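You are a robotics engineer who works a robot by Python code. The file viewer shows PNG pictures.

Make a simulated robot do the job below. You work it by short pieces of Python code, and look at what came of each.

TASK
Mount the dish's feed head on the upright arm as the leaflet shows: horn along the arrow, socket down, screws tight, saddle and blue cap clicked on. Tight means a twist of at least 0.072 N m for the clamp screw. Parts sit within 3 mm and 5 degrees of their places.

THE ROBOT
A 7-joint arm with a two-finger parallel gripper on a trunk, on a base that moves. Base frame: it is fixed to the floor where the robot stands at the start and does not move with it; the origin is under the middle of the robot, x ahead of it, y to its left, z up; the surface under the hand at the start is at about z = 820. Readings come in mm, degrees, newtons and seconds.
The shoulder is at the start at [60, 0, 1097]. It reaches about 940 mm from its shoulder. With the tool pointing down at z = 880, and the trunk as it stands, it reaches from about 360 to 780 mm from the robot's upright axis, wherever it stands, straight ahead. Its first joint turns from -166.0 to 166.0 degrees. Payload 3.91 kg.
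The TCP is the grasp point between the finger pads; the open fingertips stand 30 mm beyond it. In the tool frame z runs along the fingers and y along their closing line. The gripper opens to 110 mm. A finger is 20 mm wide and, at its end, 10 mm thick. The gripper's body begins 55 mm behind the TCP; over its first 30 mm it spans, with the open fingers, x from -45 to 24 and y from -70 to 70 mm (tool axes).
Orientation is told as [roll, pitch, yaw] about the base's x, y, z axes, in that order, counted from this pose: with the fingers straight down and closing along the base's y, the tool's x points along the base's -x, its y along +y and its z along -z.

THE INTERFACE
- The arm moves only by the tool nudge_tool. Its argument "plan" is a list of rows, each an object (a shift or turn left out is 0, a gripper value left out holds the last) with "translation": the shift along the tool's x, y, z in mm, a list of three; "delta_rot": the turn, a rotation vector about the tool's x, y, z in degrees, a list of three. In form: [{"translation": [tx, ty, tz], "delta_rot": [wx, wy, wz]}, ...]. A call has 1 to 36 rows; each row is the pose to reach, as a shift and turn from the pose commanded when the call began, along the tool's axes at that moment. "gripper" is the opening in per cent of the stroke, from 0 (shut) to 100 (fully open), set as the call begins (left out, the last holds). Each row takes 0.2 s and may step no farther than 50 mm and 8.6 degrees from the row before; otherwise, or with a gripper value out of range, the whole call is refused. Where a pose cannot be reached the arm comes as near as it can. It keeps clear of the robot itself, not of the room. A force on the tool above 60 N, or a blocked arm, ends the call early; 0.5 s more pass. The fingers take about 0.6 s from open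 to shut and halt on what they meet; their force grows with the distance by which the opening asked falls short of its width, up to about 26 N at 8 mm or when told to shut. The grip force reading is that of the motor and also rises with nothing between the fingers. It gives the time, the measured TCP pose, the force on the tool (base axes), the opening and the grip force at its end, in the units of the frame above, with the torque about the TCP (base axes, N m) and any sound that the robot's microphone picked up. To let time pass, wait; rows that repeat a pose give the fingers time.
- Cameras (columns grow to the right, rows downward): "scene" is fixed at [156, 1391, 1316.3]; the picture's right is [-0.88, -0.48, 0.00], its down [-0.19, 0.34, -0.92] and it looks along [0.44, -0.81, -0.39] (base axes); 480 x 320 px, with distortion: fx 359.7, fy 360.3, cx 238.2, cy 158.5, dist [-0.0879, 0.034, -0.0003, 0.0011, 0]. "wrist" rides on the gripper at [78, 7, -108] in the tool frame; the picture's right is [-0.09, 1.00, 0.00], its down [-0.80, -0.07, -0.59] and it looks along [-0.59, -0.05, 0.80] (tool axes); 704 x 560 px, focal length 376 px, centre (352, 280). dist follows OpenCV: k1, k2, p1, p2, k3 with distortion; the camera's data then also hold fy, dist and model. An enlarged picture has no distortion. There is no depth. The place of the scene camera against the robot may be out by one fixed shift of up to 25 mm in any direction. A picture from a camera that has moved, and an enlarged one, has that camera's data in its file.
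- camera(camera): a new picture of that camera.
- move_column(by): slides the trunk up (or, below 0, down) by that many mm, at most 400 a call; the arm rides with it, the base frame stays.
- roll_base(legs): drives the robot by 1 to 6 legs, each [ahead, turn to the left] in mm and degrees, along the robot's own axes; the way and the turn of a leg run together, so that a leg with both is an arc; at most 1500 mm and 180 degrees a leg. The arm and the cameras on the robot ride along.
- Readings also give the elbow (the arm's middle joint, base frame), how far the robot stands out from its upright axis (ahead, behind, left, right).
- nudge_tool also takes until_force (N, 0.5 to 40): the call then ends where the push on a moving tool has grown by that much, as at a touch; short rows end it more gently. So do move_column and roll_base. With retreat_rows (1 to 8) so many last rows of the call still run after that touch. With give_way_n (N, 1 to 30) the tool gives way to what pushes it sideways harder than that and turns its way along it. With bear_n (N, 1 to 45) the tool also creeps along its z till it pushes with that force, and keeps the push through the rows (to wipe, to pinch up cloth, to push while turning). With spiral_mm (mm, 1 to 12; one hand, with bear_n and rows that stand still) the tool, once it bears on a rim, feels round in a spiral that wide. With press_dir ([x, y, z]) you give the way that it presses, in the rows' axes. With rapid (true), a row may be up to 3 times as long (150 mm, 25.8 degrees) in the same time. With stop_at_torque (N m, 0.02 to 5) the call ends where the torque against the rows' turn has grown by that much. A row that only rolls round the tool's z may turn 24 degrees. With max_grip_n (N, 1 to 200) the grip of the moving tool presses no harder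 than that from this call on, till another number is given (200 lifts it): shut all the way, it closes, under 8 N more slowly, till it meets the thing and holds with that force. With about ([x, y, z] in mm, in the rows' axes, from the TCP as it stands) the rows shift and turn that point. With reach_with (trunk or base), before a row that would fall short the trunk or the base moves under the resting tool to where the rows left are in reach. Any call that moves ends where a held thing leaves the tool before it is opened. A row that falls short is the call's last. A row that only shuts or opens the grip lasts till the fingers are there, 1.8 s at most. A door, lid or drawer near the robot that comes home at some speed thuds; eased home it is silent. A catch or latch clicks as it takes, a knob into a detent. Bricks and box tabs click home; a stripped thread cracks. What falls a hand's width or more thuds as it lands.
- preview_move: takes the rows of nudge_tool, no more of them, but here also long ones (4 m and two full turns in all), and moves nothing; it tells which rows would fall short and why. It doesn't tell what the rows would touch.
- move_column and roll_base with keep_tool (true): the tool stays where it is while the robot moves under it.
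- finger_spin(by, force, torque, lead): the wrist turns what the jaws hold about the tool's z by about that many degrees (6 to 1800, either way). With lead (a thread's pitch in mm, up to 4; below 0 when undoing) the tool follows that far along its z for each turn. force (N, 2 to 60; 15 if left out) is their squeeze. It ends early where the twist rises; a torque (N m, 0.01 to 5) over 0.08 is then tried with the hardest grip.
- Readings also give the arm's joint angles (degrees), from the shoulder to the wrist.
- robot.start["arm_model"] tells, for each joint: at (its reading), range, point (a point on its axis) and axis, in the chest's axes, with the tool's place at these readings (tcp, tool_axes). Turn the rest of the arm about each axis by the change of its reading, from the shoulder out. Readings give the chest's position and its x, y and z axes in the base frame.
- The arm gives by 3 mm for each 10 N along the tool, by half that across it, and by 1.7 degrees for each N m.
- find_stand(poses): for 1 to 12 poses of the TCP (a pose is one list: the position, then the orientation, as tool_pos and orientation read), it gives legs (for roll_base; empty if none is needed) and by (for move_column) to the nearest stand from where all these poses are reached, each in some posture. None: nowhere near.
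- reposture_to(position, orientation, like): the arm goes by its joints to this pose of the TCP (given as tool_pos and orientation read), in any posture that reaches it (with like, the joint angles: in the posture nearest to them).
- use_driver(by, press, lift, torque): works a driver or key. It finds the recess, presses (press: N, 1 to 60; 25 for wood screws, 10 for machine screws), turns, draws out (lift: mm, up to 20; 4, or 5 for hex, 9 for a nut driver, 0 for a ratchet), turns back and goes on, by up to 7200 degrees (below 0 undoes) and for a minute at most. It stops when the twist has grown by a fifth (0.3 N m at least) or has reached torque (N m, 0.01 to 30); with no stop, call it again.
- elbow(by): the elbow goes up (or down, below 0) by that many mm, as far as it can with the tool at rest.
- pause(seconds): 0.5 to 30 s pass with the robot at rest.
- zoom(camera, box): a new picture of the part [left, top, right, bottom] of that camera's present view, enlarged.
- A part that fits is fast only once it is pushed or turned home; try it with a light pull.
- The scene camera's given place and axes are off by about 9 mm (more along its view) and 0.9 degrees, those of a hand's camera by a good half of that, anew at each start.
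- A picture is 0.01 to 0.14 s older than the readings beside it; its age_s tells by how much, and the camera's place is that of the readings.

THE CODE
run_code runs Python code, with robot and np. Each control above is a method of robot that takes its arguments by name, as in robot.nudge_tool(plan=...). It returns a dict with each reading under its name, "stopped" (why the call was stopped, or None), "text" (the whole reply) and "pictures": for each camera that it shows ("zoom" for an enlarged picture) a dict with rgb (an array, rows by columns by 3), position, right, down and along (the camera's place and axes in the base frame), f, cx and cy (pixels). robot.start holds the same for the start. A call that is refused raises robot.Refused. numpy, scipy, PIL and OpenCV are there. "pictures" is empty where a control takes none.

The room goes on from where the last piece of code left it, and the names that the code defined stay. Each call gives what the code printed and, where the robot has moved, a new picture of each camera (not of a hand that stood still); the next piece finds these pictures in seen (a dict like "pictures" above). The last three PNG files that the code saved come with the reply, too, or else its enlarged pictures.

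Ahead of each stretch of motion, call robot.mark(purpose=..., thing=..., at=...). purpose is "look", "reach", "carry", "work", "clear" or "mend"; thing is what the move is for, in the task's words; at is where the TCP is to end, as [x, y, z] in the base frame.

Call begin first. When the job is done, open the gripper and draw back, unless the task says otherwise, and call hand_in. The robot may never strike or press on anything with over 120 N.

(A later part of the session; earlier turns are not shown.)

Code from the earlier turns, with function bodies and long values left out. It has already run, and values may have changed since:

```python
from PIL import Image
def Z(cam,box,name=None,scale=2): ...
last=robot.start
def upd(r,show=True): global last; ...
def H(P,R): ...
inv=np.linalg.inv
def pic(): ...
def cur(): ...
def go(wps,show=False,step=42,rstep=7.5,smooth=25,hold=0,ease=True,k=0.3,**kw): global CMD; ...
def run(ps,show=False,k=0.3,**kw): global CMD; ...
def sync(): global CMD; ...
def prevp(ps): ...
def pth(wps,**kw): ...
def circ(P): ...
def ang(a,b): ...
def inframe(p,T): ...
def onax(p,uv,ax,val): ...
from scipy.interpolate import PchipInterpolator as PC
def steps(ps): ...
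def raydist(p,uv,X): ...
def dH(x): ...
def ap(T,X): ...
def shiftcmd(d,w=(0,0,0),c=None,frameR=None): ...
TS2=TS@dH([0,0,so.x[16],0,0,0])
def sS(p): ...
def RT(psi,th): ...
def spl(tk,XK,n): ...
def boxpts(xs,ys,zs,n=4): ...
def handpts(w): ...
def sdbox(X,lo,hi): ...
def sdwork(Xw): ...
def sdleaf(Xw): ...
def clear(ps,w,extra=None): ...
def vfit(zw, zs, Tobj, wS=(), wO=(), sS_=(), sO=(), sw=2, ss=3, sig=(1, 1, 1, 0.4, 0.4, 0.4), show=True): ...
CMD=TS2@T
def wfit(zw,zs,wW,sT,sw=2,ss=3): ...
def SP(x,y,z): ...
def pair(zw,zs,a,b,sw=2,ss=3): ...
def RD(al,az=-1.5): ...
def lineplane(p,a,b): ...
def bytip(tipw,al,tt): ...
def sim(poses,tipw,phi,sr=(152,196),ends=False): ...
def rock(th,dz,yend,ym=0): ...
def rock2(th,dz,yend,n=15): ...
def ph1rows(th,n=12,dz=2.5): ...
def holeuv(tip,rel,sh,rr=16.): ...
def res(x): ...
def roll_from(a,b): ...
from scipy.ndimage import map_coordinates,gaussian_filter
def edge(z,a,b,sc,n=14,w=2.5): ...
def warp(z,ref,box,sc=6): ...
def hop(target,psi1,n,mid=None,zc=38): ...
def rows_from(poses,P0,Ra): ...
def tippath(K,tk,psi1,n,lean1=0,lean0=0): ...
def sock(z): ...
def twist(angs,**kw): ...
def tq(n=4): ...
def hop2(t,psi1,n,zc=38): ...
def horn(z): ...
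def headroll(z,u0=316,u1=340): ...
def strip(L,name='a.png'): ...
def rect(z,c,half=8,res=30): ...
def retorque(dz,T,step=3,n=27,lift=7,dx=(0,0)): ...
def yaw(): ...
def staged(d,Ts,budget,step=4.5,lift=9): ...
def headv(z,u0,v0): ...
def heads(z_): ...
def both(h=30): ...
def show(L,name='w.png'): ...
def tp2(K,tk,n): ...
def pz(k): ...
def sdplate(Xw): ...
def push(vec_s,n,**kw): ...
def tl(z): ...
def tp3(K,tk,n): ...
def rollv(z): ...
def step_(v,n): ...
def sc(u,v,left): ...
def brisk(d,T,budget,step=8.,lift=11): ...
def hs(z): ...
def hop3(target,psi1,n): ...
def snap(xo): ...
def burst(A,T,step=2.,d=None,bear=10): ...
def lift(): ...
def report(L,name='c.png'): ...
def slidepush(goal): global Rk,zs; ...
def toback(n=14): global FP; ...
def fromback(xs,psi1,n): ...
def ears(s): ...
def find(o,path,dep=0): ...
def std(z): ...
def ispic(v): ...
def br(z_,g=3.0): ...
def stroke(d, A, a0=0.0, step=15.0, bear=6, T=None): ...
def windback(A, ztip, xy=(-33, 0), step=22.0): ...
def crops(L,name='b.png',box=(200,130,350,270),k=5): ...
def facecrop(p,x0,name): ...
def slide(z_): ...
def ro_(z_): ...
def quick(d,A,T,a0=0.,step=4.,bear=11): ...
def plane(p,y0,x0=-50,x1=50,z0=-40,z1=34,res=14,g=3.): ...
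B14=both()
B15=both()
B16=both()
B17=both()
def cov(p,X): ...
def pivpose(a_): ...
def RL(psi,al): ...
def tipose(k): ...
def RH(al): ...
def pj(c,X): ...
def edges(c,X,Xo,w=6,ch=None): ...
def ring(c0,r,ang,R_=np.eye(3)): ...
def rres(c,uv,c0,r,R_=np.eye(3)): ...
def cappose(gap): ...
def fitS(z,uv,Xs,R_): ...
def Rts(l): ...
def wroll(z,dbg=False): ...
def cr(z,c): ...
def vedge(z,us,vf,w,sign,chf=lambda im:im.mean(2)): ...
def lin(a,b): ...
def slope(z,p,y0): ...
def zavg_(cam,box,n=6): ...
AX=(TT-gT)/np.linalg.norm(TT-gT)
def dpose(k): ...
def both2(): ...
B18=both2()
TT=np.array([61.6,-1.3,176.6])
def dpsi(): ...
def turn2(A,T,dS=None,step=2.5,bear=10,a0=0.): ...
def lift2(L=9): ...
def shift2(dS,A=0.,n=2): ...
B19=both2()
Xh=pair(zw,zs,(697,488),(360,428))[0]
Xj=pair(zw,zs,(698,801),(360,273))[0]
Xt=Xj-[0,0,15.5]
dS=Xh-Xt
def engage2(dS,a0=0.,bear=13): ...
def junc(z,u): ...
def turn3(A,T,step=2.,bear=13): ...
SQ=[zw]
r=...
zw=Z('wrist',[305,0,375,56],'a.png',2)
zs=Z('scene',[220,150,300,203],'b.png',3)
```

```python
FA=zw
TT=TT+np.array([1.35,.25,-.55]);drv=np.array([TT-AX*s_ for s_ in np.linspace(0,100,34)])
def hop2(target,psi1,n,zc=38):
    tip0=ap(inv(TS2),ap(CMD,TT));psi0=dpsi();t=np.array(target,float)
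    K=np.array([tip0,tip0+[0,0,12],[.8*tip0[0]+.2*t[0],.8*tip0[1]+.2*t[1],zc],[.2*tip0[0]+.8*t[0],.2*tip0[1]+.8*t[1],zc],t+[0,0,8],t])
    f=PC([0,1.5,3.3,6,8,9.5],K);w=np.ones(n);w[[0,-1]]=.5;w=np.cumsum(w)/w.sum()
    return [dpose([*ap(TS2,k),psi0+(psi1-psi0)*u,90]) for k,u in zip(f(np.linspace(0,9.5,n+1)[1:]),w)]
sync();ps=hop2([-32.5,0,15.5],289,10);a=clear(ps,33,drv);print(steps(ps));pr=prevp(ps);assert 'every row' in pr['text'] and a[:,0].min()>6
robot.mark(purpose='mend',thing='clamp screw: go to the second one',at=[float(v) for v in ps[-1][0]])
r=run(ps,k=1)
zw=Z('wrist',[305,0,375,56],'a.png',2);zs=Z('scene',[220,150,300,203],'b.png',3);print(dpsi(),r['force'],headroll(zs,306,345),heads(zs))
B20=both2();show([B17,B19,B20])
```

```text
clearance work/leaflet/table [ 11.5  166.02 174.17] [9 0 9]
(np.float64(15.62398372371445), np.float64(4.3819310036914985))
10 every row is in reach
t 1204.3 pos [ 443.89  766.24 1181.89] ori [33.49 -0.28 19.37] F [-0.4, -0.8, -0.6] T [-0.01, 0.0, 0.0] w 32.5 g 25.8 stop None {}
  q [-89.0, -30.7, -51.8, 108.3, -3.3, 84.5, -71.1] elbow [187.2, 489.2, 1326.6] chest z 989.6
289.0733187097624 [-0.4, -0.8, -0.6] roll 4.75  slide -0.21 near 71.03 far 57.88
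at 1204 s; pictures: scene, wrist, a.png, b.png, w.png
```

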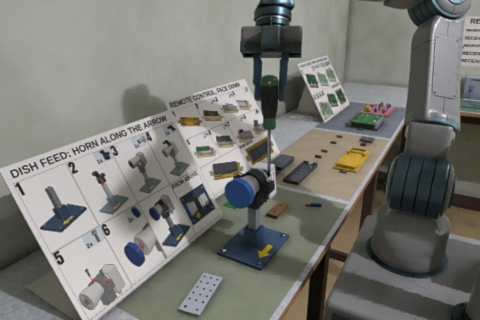

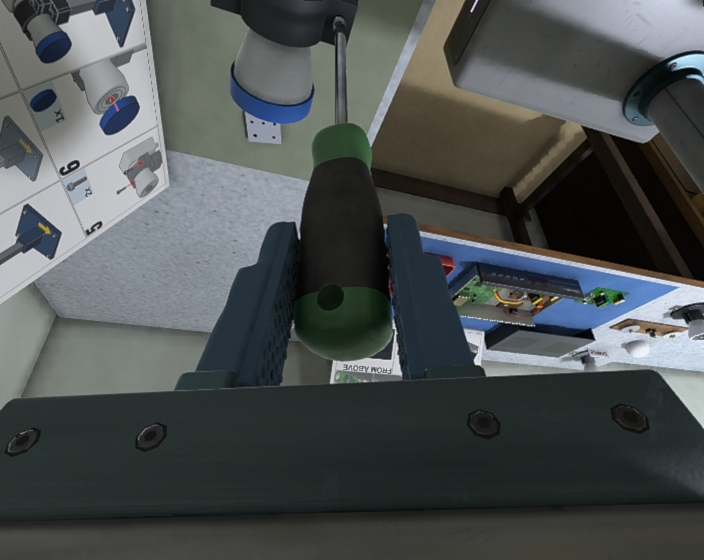

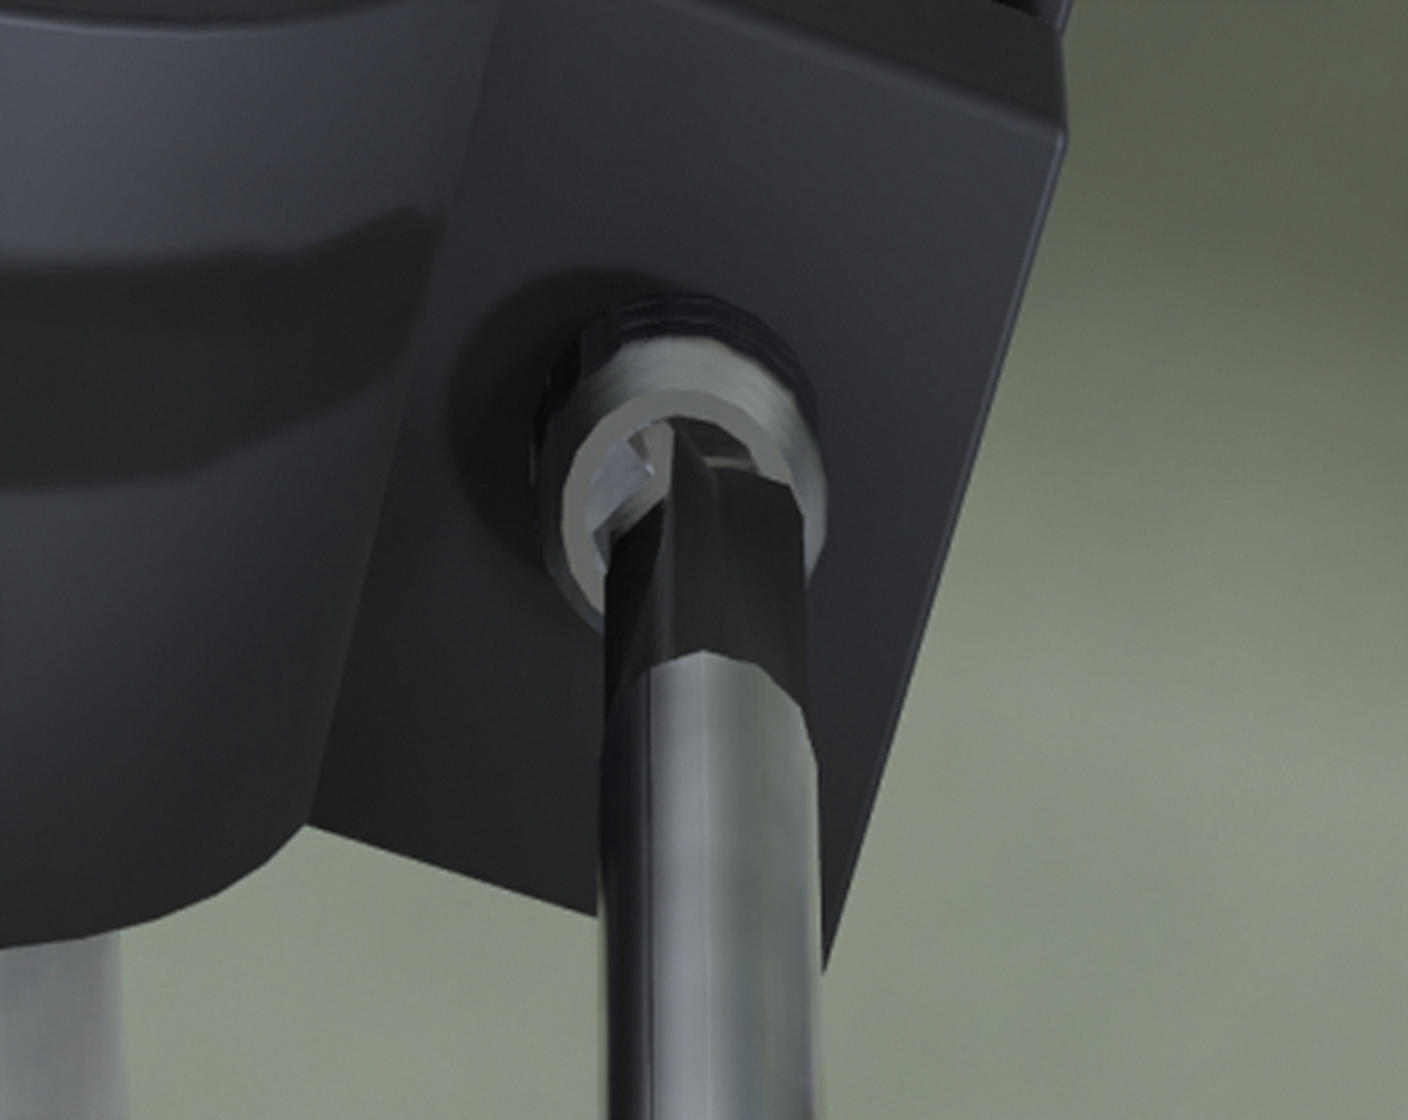

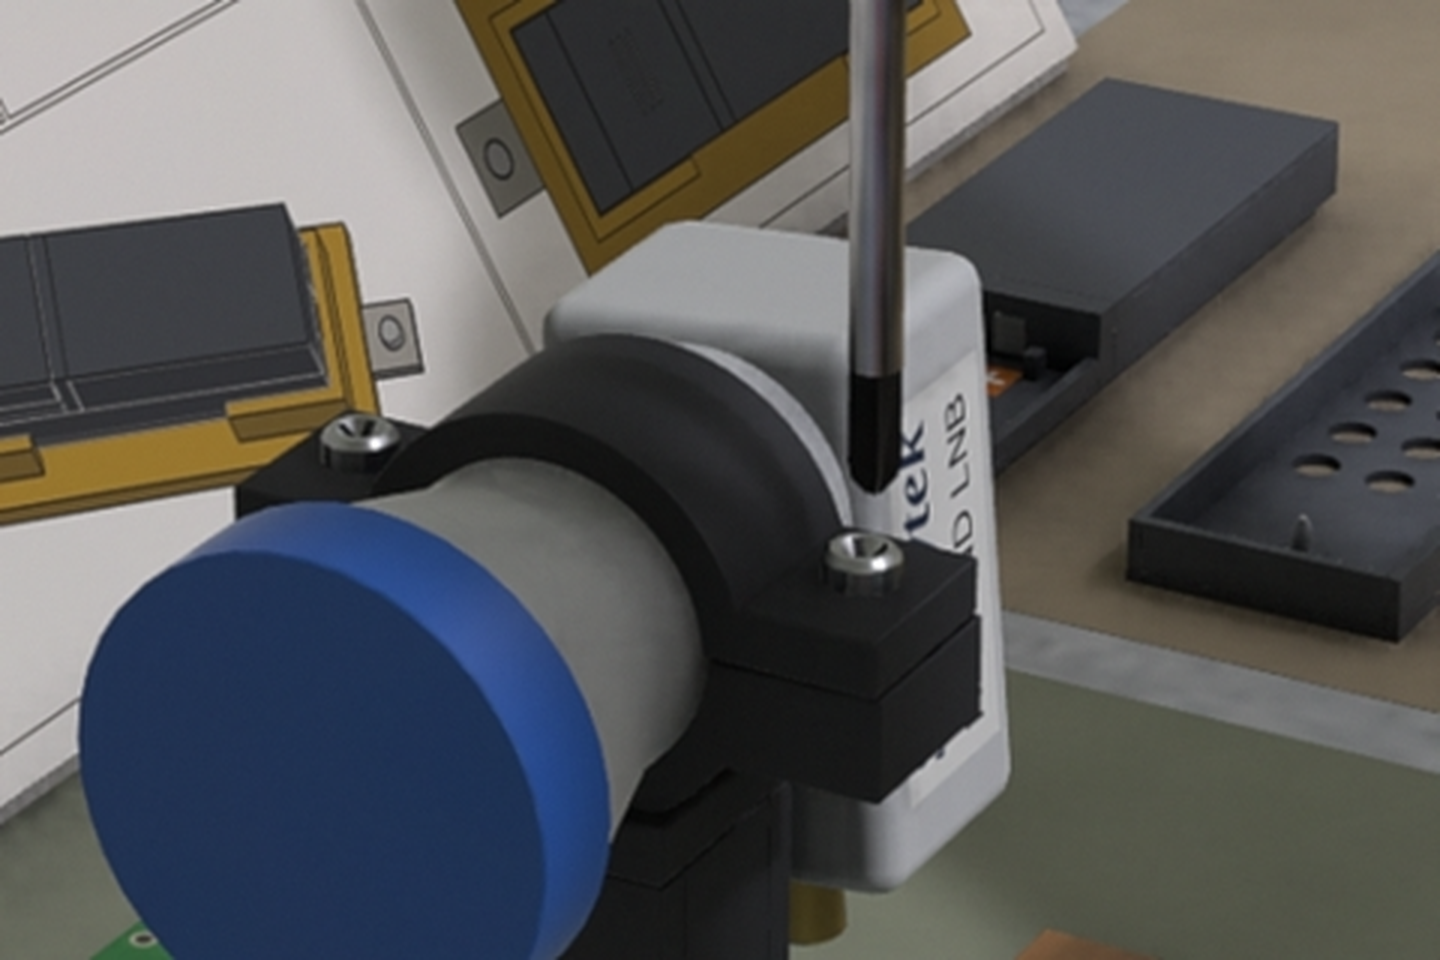

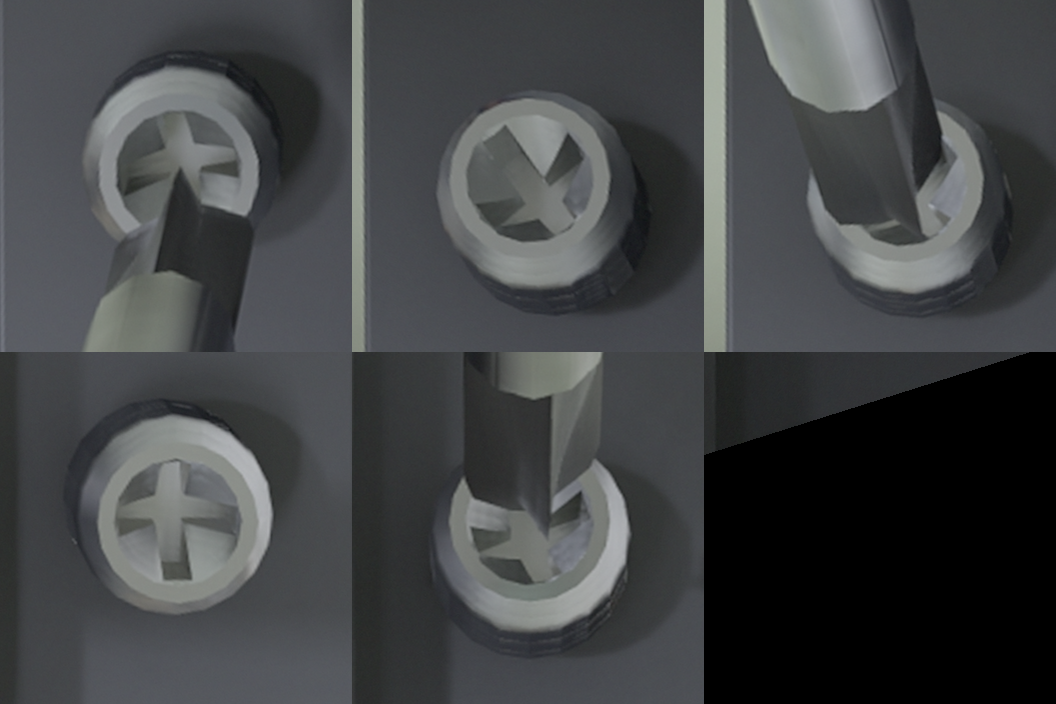

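```python
from scipy.optimize import minimize
def phase(z,x_,N=16,res=30,dbg=False):
    im=gaussian_filter(rect(z,[x_,0,11.7],half=8,res=res).astype(float).mean(2),1.2);gy,gx=np.gradient(im);n=im.shape[0]
    a=np.radians(np.arange(0,360,1.))
    def sc(cx,cy,r,ph,poly=True):
        rr=r*(np.cos(np.pi/N)/np.cos(((a-ph)%(2*np.pi/N))-np.pi/N) if poly else .987)*res
        u=n/2+cx*res+rr*np.sin(a);v=n/2-cy*res-rr*np.cos(a)
        g=map_coordinates(gx,[v,u],order=1)*np.sin(a)-map_coordinates(gy,[v,u],order=1)*np.cos(a)
        return np.sqrt(np.abs(g)).mean()
    best=max(((sc(cx,cy,2.9,0,False)+sc(cx,cy,3.62,0,False),cx,cy) for cx in np.arange(-2.6,2.6,.1) for cy in np.arange(-2.6,2.6,.1)))
    out=[]
    for p0 in np.arange(0,360/N,360/N/3):
        s=minimize(lambda k:-(sc(k[0],k[1],k[2],k[4])+sc(k[0],k[1],k[3],k[4])),[best[1],best[2],2.9,3.62,np.radians(p0)],method='Nelder-Mead',options=dict(xatol=1e-3,fatol=1e-5,initial_simplex=np.array([best[1],best[2],2.9,3.62,np.radians(p0)])+np.vstack([np.zeros(5),np.diag([.04,.04,.04,.04,.06])])))
        out.append((s.fun,s.x))
    f_,k=min(out,key=lambda t:t[0])
    if dbg: print(k[:4],-f_)
    return round(float(np.degrees(k[4])%(360/N)),1)
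print('far',[phase(z,33,dbg=True) for z in (B15[1],B16[1],B17[1],B18[1],B19[1],FA)])
print('near',[phase(z,-33,dbg=True) for z in (B14[0],B15[0],B16[0],B17[0],B18[0],B19[0],B20[0])])
```

```text
[0.72 0.94 2.9  3.67] 4.2004521815346205
[0.43 0.5  2.91 3.67] 3.848654707195649
[0.12 0.18 2.91 3.68] 4.552707196449031
[-1.27  0.2   2.92  3.68] 4.009010539383842
[0.06 0.47 2.94 3.68] 3.6391142218867385
[-0.27  1.36  2.93  3.68] 4.079117125672061
far [20.7, 20.3, 21.3, 14.2, 3.8, 21.3]
[-0.33  0.29  2.91  3.7 ] 8.34334065965454
[0.81 0.58 2.9  3.68] 7.580601767727757
[0.39 0.11 2.92 3.67] 4.887552527536522
[0.09 0.06 2.9  3.67] 4.371616512522294
[-1.24 -0.07  2.91  3.68] 5.14183499929654
[-0.01  0.04  2.91  3.69] 4.983056958656862
[ 0.95 -0.09  2.93  3.72] 3.409058847655861
near [17.3, 15.8, 16.6, 13.2, 8.3, 6.2, 11.8]
at 1204 s; pictures: none, as the robot has not moved
```

```python
Xh=pair(zw,zs,(682,517),(863,549))[0];Xj=pair(zw,zs,(704,761),(876,373))[0];Xt=Xj-[0,0,15.5];dS=Xh-Xt;print(dS,junc(zs,292))
robot.mark(purpose='mend',thing='clamp screw: retighten',at=[float(v) for v in cur()[0]-[0,0,9]])
r=engage2(dS,-1.5)
j=junc(Z('scene',[220,150,300,203]),288);print(j)
if j>449: r=turn3(48,.19,step=3.)
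lift2()
zw=Z('wrist',[305,0,375,56],'a.png',2);zs=Z('scene',[220,150,300,203],'b.png',3);print(dpsi(),headroll(zs,306,345),heads(zs))
B21=both2();show([B17,B19,B21]);print('near (stop 13.2)',phase(B21[0],-33),'far (stop 21.3)',phase(B21[1],33))
```

```text
[-0.19  2.91 -4.97] 376.5
engage 1205.7 [-0.3, 0.3, 10.8] [0.08, 0.02, -0.02] None None psi 290.6 tip [-33.15   1.73   8.64]
454.5
T 0.19 turned 23.3 psi 267.3 1209.6 [0.1, 0.0, -0.6] [-0.04, 0.0, 0.02] stopped in row 9: the torque grew  None tip [-31.3    0.45   8.32]
lift 1210.8 [-0.3, -0.5, -0.4] None
267.327020343562 roll 4.87  slide -0.20 near 71.07 far 57.88
near (stop 13.2) 5.3 far (stop 21.3) 21.6
at 1211 s; pictures: scene, wrist, a.png, b.png, w.png
```

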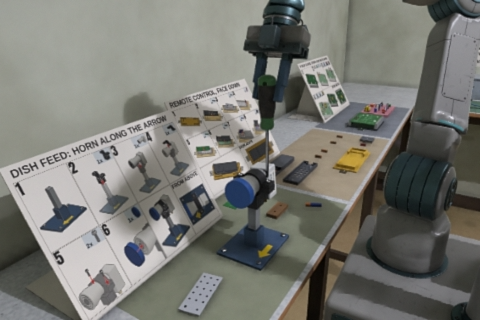

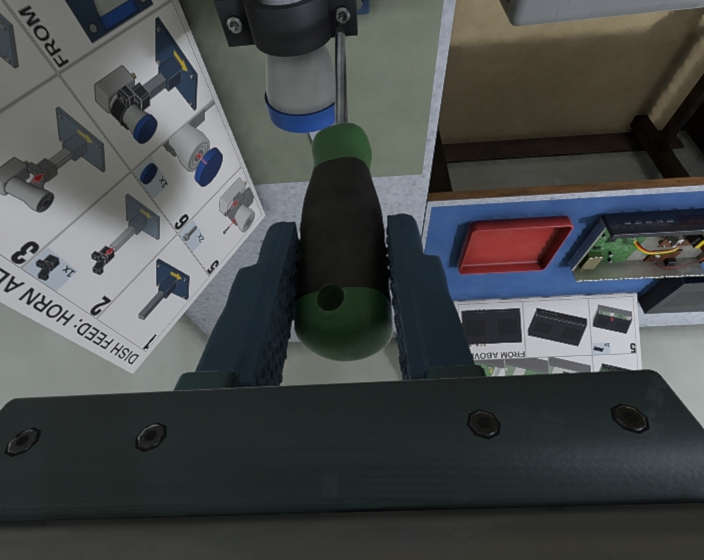

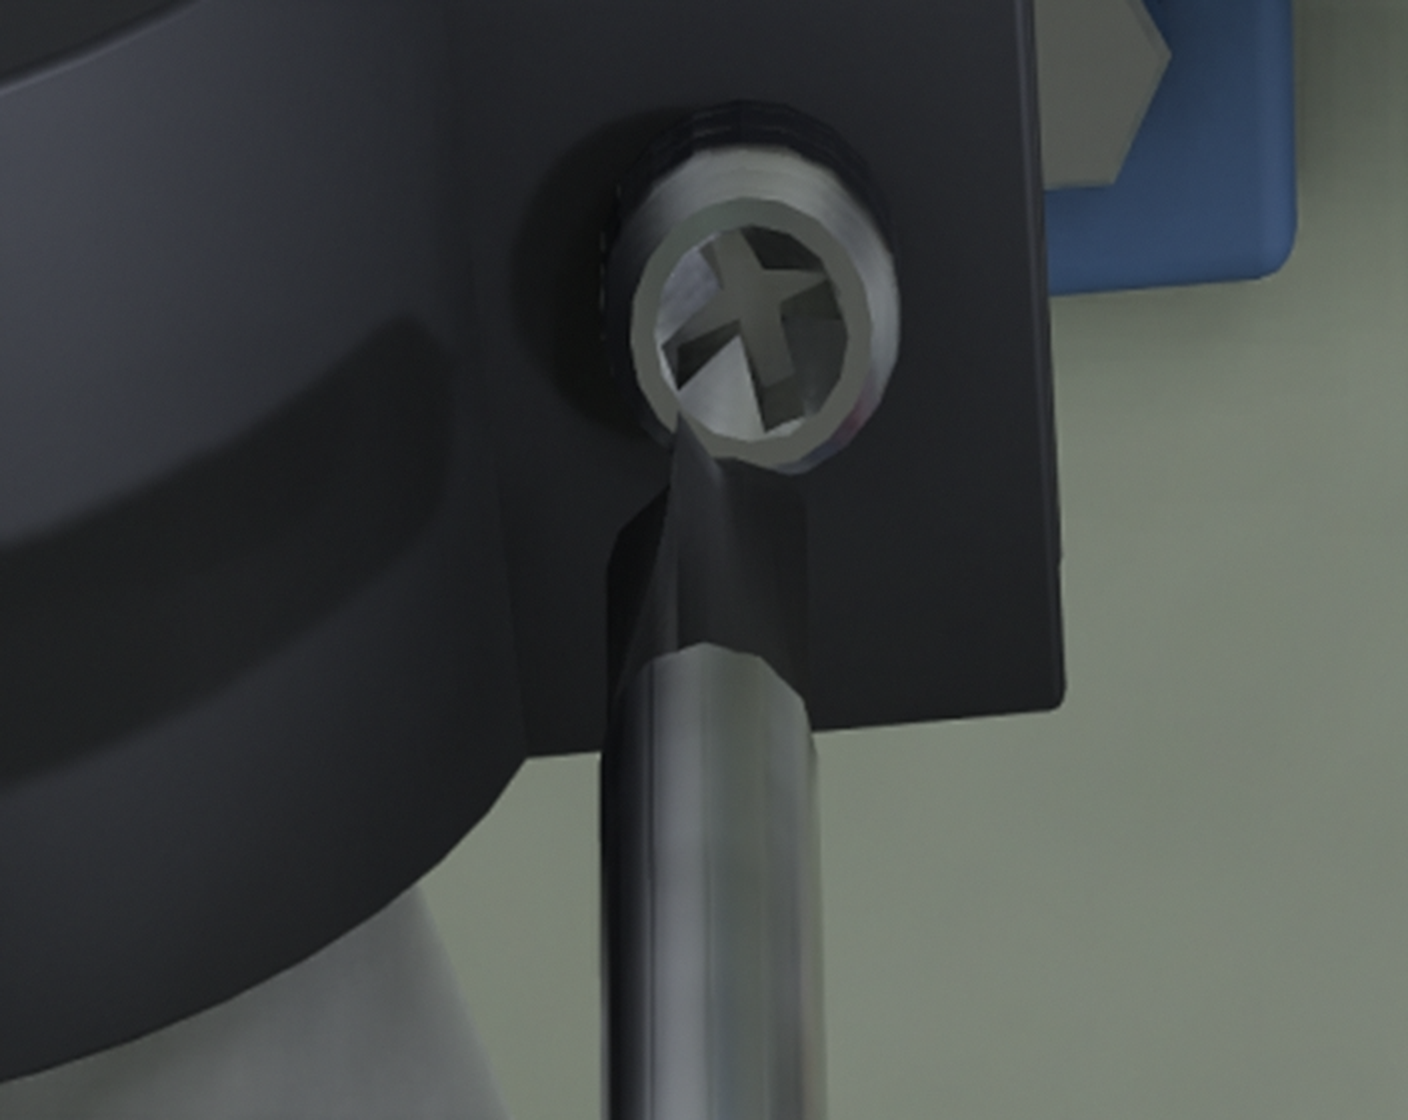

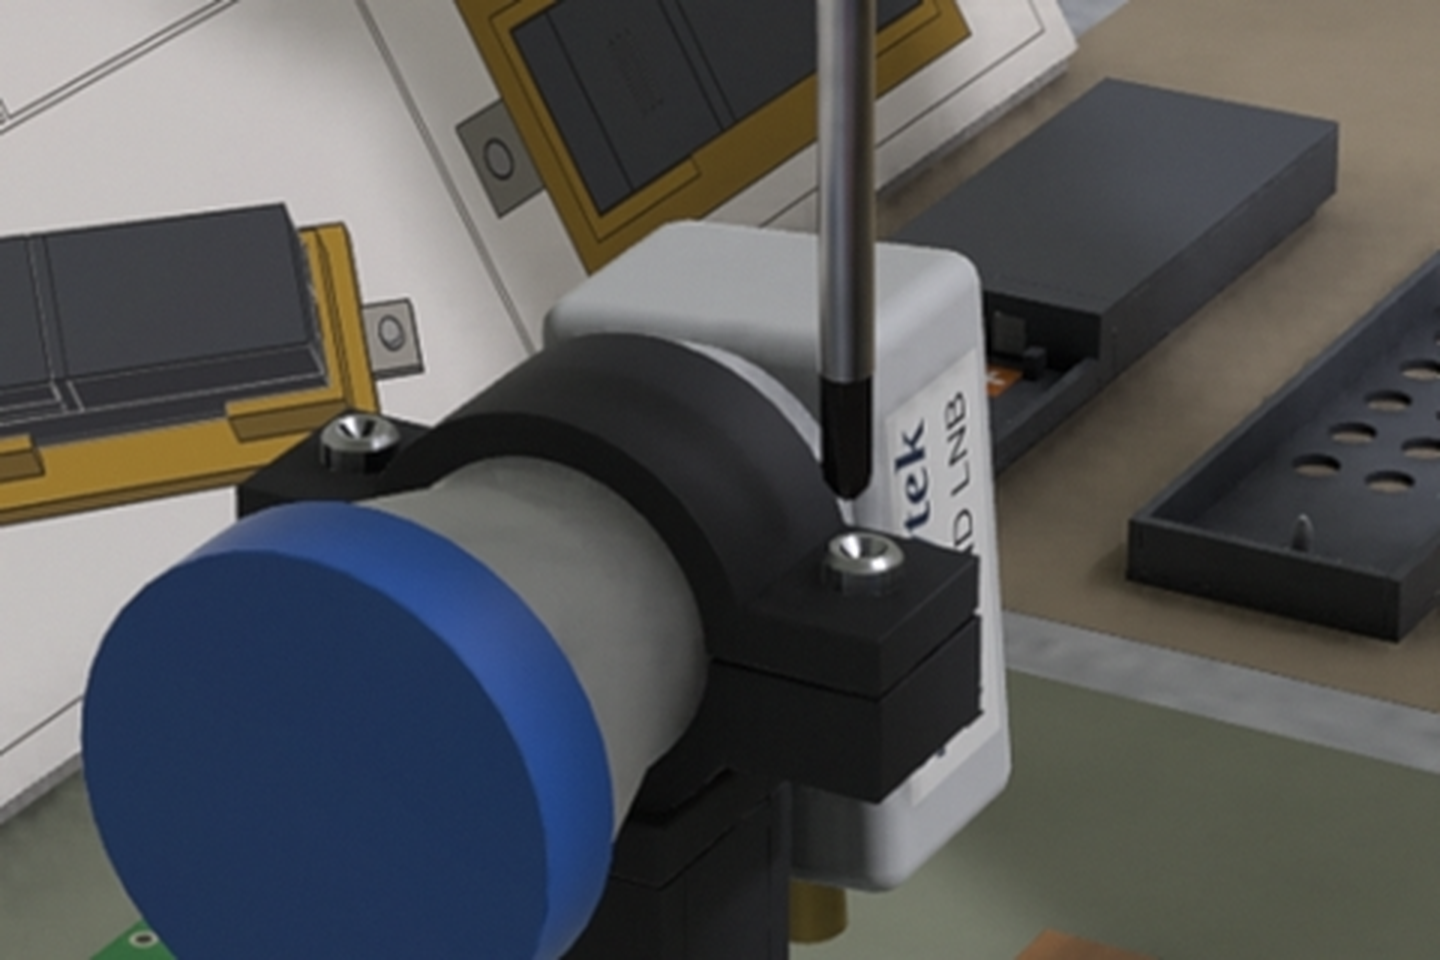

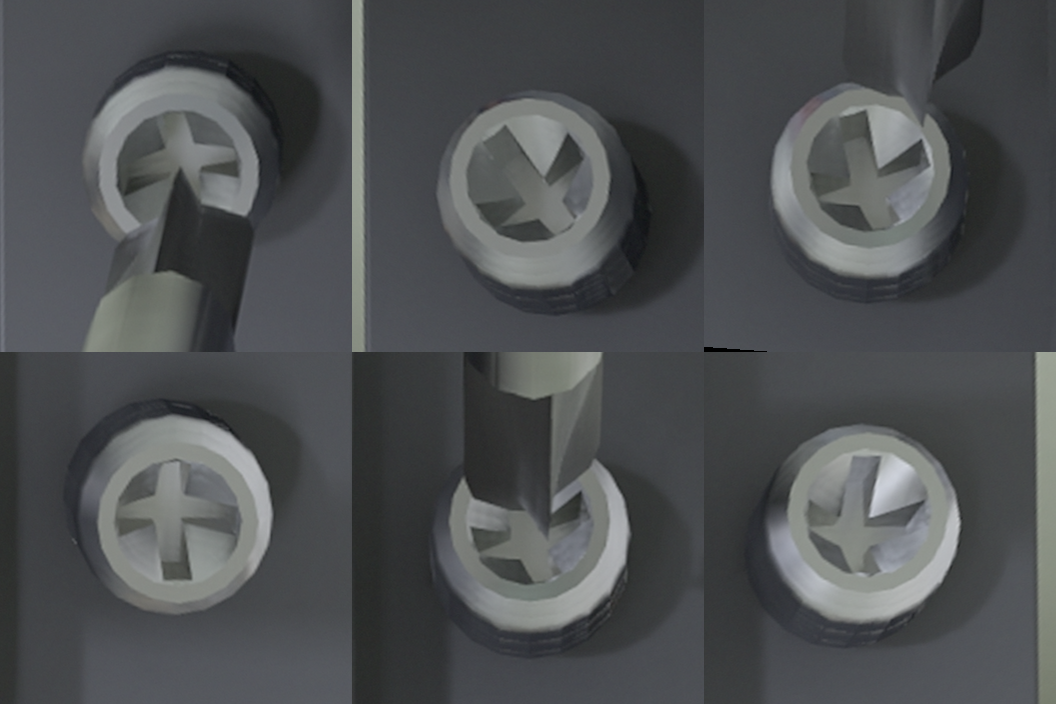

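```python
Xh=pair(zw,zs,(751,332),(863,549))[0];Xj=pair(zw,zs,(706,753),(846,378))[0];Xt=Xj-[0,0,15.5];dS=Xh-Xt;print(dS)
r=engage2(dS,-.5)
j=junc(Z('scene',[220,150,300,203]),288);print(j)
if j>449:
    p0=dpsi();r=turn3(30,.23,step=2.)
    if r['stopped'] and p0-dpsi()>2.5: r=turn3(16,.19,step=2.)
lift2()
zw=Z('wrist',[305,0,375,56],'a.png',2);zs=Z('scene',[220,150,300,203],'b.png',3);print(dpsi(),headroll(zs,306,345),heads(zs))
B22=both2();show([B17,B21,B22]);print('near (stop 13.2)',phase(B22[0],-33),'far (stop 21.3)',phase(B22[1],33))
```

```text
[-1.58 -1.55 -5.76]
engage 1212.4 [0.2, 0.1, 13.2] [0.05, -0.1, 0.04] None None psi 267.4 tip [-31.32   0.7    8.12]
457.5
T 0.23 turned 26.9 psi 240.5 1218.0 [0.9, -1.0, -0.7] [-0.06, 0.04, 0.04] stopped in row 15: the torque grew None tip [-33.53   0.8    7.91]
T 0.19 turned 2.1 psi 238.4 1219.3 [0.1, 0.0, 0.3] [-0.17, 0.05, 0.02] stopped in row 4: the torque grew  None tip [-31.18   0.61   7.81]
lift 1220.4 [-0.2, -0.3, -1.0] None
238.4141665933007 roll 4.92  slide -0.72 near 71.10 far 57.90
near (stop 13.2) 11.2 far (stop 21.3) 22.2
at 1220 s; pictures: scene, wrist, a.png, b.png, w.png
```

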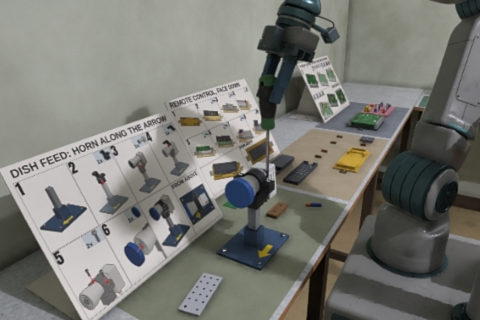

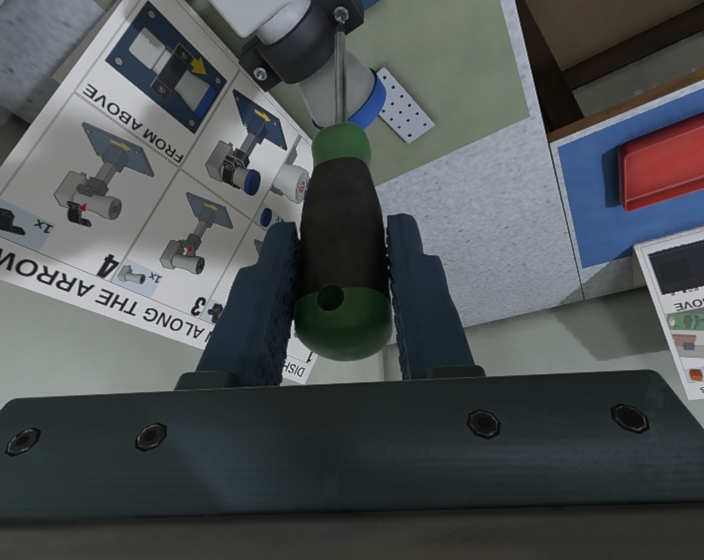

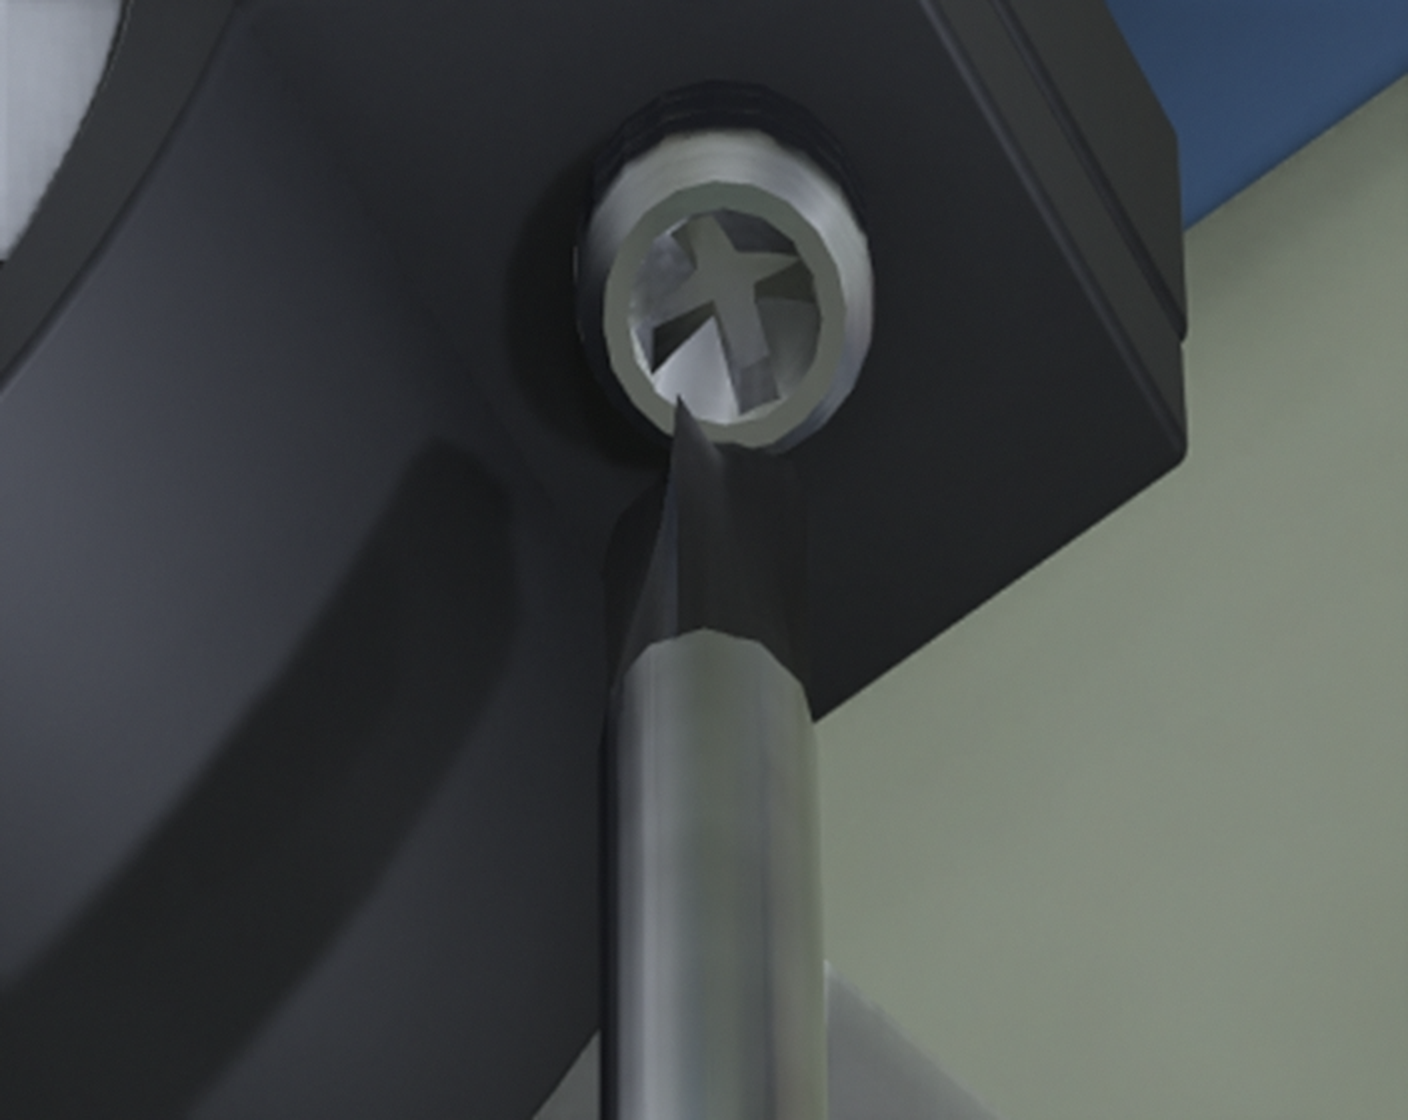

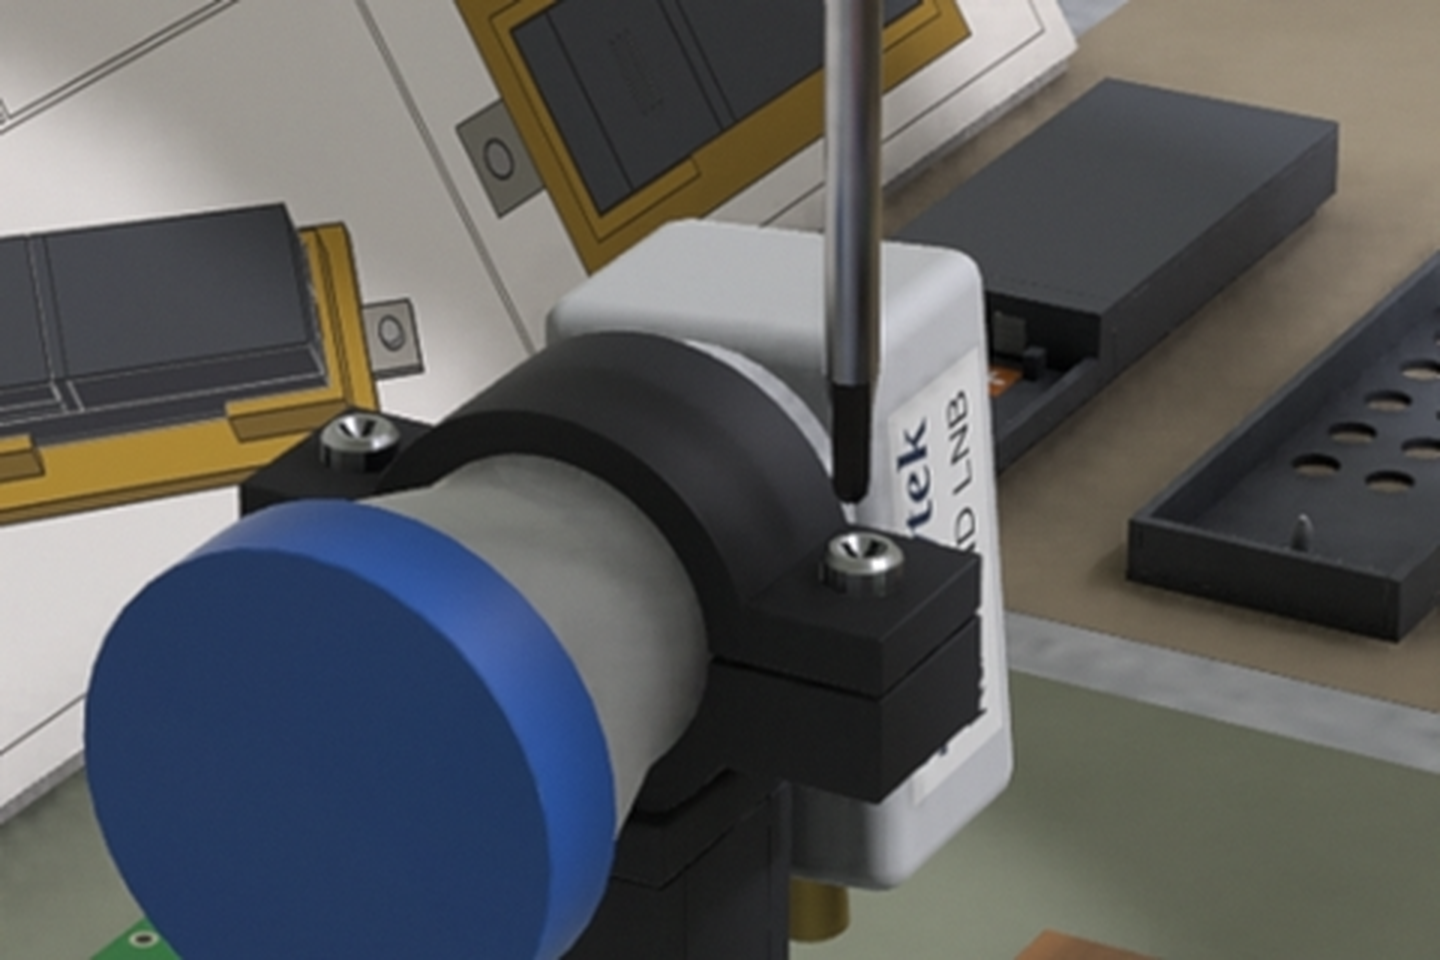

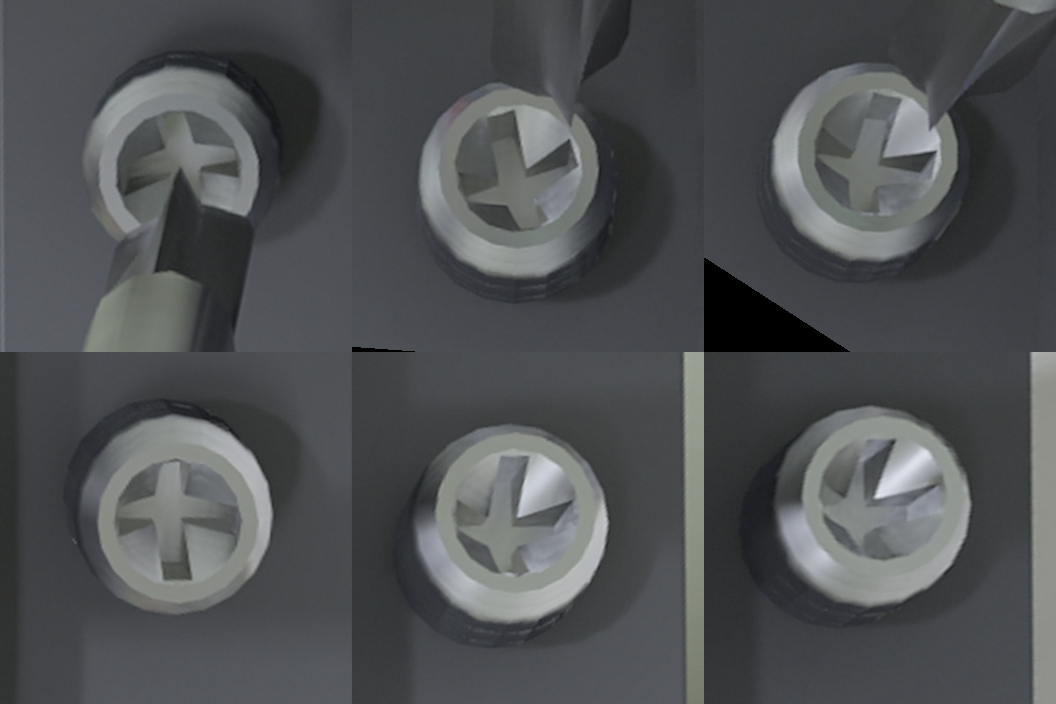

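```python
ref_=Z('scene',[220,150,300,203]);found=[]
def walk(o,name,d=0):
    if isinstance(o,dict) and 'rgb' in o and 'f' in o:
        if o['rgb'].shape==ref_['rgb'].shape and abs(o['f']-ref_['f'])<1 and abs(o['cx']-ref_['cx'])<1: found.append((name,o))
    elif isinstance(o,(list,tuple)) and d<3 and len(o)<200:
        for i,q in enumerate(o): walk(q,'%s[%d]'%(name,i),d+1)
for k,v in list(globals().items()):
    if k not in('found','allp','LOG'): walk(v,k)
for n,o in found:
    try: print(n,heads(o),end=' | ')
    except Exception: pass
L=[Z('scene',[220,150,300,203]) for i in range(10)]
print('\nnow',np.mean([headv(o,287,178)*.372 for o in L]),np.std([headv(o,287,178)*.372 for o in L]),np.mean([headv(o,119.5,141)*.385 for o in L]),[ro_(o) for o in L])
```

```text
SA near 70.58 far 56.37 | SB near 69.35 far 56.35 | SC near 72.36 far 56.37 | SD near 71.36 far 56.37 | SE near 71.37 far 56.35 | SF near 70.80 far 57.91 | SG near 70.80 far 57.91 | cs near 71.14 far 57.56 | S34 near 69.61 far 54.84 | S35 near 67.38 far 54.85 | S36 near 69.46 far 54.84 | S37 near 72.46 far 60.40 | S38 near 68.29 far 54.87 | S39 near 67.78 far 54.87 | S40 near 66.76 far 54.96 | zs near 71.10 far 57.90 | ims[0] near 71.03 far 57.84 | ims[1] near 71.02 far 57.84 | ims[2] near 71.02 far 57.84 | ims[3] near 71.03 far 57.84 | ims[4] near 71.02 far 57.84 | ims[5] near 71.03 far 57.84 | ims[6] near 71.03 far 57.85 | ims[7] near 71.03 far 57.84 | c_ near 71.12 far 57.59 | seq[0] near 70.79 far 57.92 | seq[1] near 70.79 far 57.92 | seq[2] near 70.78 far 57.91 | SH[0][3] near 70.82 far 57.83 | SH[1][3] near 70.75 far 57.84 | SH[2][3] near 70.75 far 57.86 | SH[3][3] near 70.75 far 57.88 | SH[4][3] near 70.76 far 57.90 | SH[5][3] near 70.76 far 57.89 | SH[6][3] near 70.77 far 57.91 | SH[7][3] near 70.77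 far 57.90 | SH[8][3] near 70.78 far 57.92 | SH[9][3] near 70.77 far 57.91 | SH[10][3] near 70.77 far 57.92 | SH[11][3] near 70.97 far 57.77 | SH[12][3] near 71.03 far 57.57 | SH[13][3] near 71.02 far 57.58 | SH[14][3] near 70.95 far 57.56 | SH[15][3] near 67.08 far 57.59 | SH[16][3] near 70.75 far 57.71 | SH[17][3] near 70.78 far 57.76 | SH[18][3] near 70.75 far 57.82 | SH[19][3] near 70.75 far 57.85 | SH[20][3] near 70.76 far 57.87 | SH[21][3] near 70.75 far 57.91 | SH[22][3] near 70.76 far 57.90 | SH[23][3] near 70.77 far 57.91 | SH[24][3] near 70.76 far 57.91 | SH[25][3] near 70.77 far 57.91 | SH[26][3] near 70.75 far 57.90 | SH[27][3] near 70.81 far 57.89 | SH[28][3] near 70.81 far 57.83 | SH[29][3] near 70.83 far 57.73 | SH[30][3] near 70.81 far 57.77 | SH[31][3] near 70.72 far 57.77 | SH[32][3] near 70.70 far 57.79 | SH[33][3] near 70.59 far 57.89 | SH[34][3] near 70.61 far 57.90 | SH[35][3] near 69.98 far 57.92 | SH[36][3] near 69.47 far 57.89 | SH[37][3] near 69.74 far 57.92 | SH[38][3] near 70.05 far 57.89 | SH[39][3] near 70.34 far 57.90 | SH[40][3] near 70.50 far 57.90 | SH[41][3] near 70.61 far 57.89 | SH[42][3] near 70.94 far 57.78 | SH[43][3] near 70.48 far 57.93 | SH[44][3] near 70.74 far 57.91 | SH[45][3] near 70.74 far 57.90 | SH[46][3] near 70.81 far 57.90 | SH[47][3] near 70.99 far 57.90 | SH[48][3] near 71.05 far 57.90 | SH[49][3] near 71.07 far 57.89 | SI near 70.84 far 57.78 | SJ near 71.12 far 57.57 | SK near 71.10 far 57.72 | zs0 near 71.10 far 57.59 | zsA near 71.12 far 57.59 | z3 near 70.58 far 57.93 | ZU[0] near 69.36 far 57.90 | ZU[1] near 68.73 far 57.91 | ZU[2] near 71.13 far 57.92 | ZU[3] near 67.80 far 57.91 | ZU[4] near 70.75 far 57.91 | zavg near 71.03 far 57.84 | ref_ near 71.10 far 57.88 | 
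now 71.10383810184331 0.003027317527604449 57.885518275755565 [4.91, 4.88, 4.9, 4.89, 4.89, 4.9, 4.9, 4.89, 4.88, 4.88]
at 1220 s; pictures: 2568_zoom.png, 2569_zoom.png, 2570_zoom.png
```

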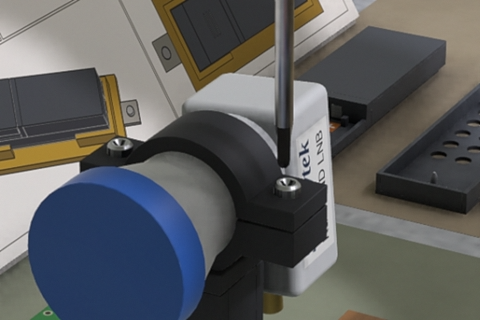

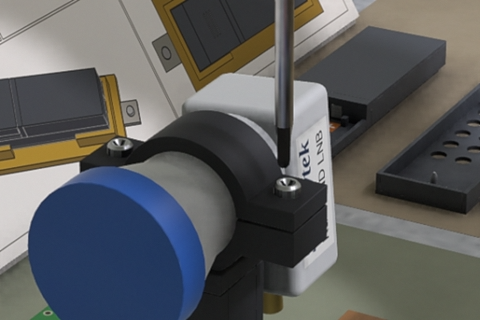

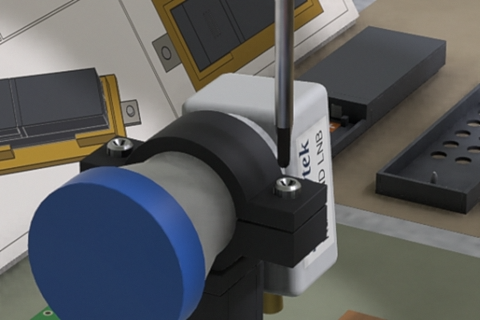

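```python
Xh=pair(zw,zs,(725,316),(863,549))[0];Xj=pair(zw,zs,(706,738),(853,381))[0];Xt=Xj-[0,0,15.5];dS=Xh-Xt;print(dS)
TT=TT+np.array([.5,0,-.2])
r=engage2(dS,-1.,bear=14)
j=junc(Z('scene',[220,150,300,203]),288);print(j)
if j>449:
    p0=dpsi();r=turn3(33,.28,step=1.5,bear=14)
    if r['stopped'] and p0-dpsi()>3.2: r=turn3(15,.26,step=1.5,bear=14)
lift2()
zw=Z('wrist',[305,0,375,56],'a.png',2);zs=Z('scene',[220,150,300,203],'b.png',3);print(dpsi(),headroll(zs,306,345),heads(zs))
B23=both2();show([B21,B22,B23]);print('near (was 11.2)',phase(B23[0],-33),'far (stop 21.3..22.2)',phase(B23[1],33))
```

```text
[-1.12 -0.96 -5.32]
engage 1221.8 [0.2, 1.5, 12.2] [0.25, -0.09, 0.02] None None psi 239.6 tip [-31.57  -0.71   9.  ]
454.5
T 0.28 turned 32.7 psi 206.8 1229.4 [-0.8, -1.1, 11.5] [0.03, 0.01, 0.09]  None tip [-31.78  -0.41   8.47]
lift 1230.5 [0.6, -0.3, -0.3] None
206.17783756043056 roll 4.71  slide -1.55 near 71.09 far 57.90
near (was 11.2) 19.8 far (stop 21.3..22.2) 0.9
at 1230 s; pictures: scene, wrist, a.png, b.png, w.png
```

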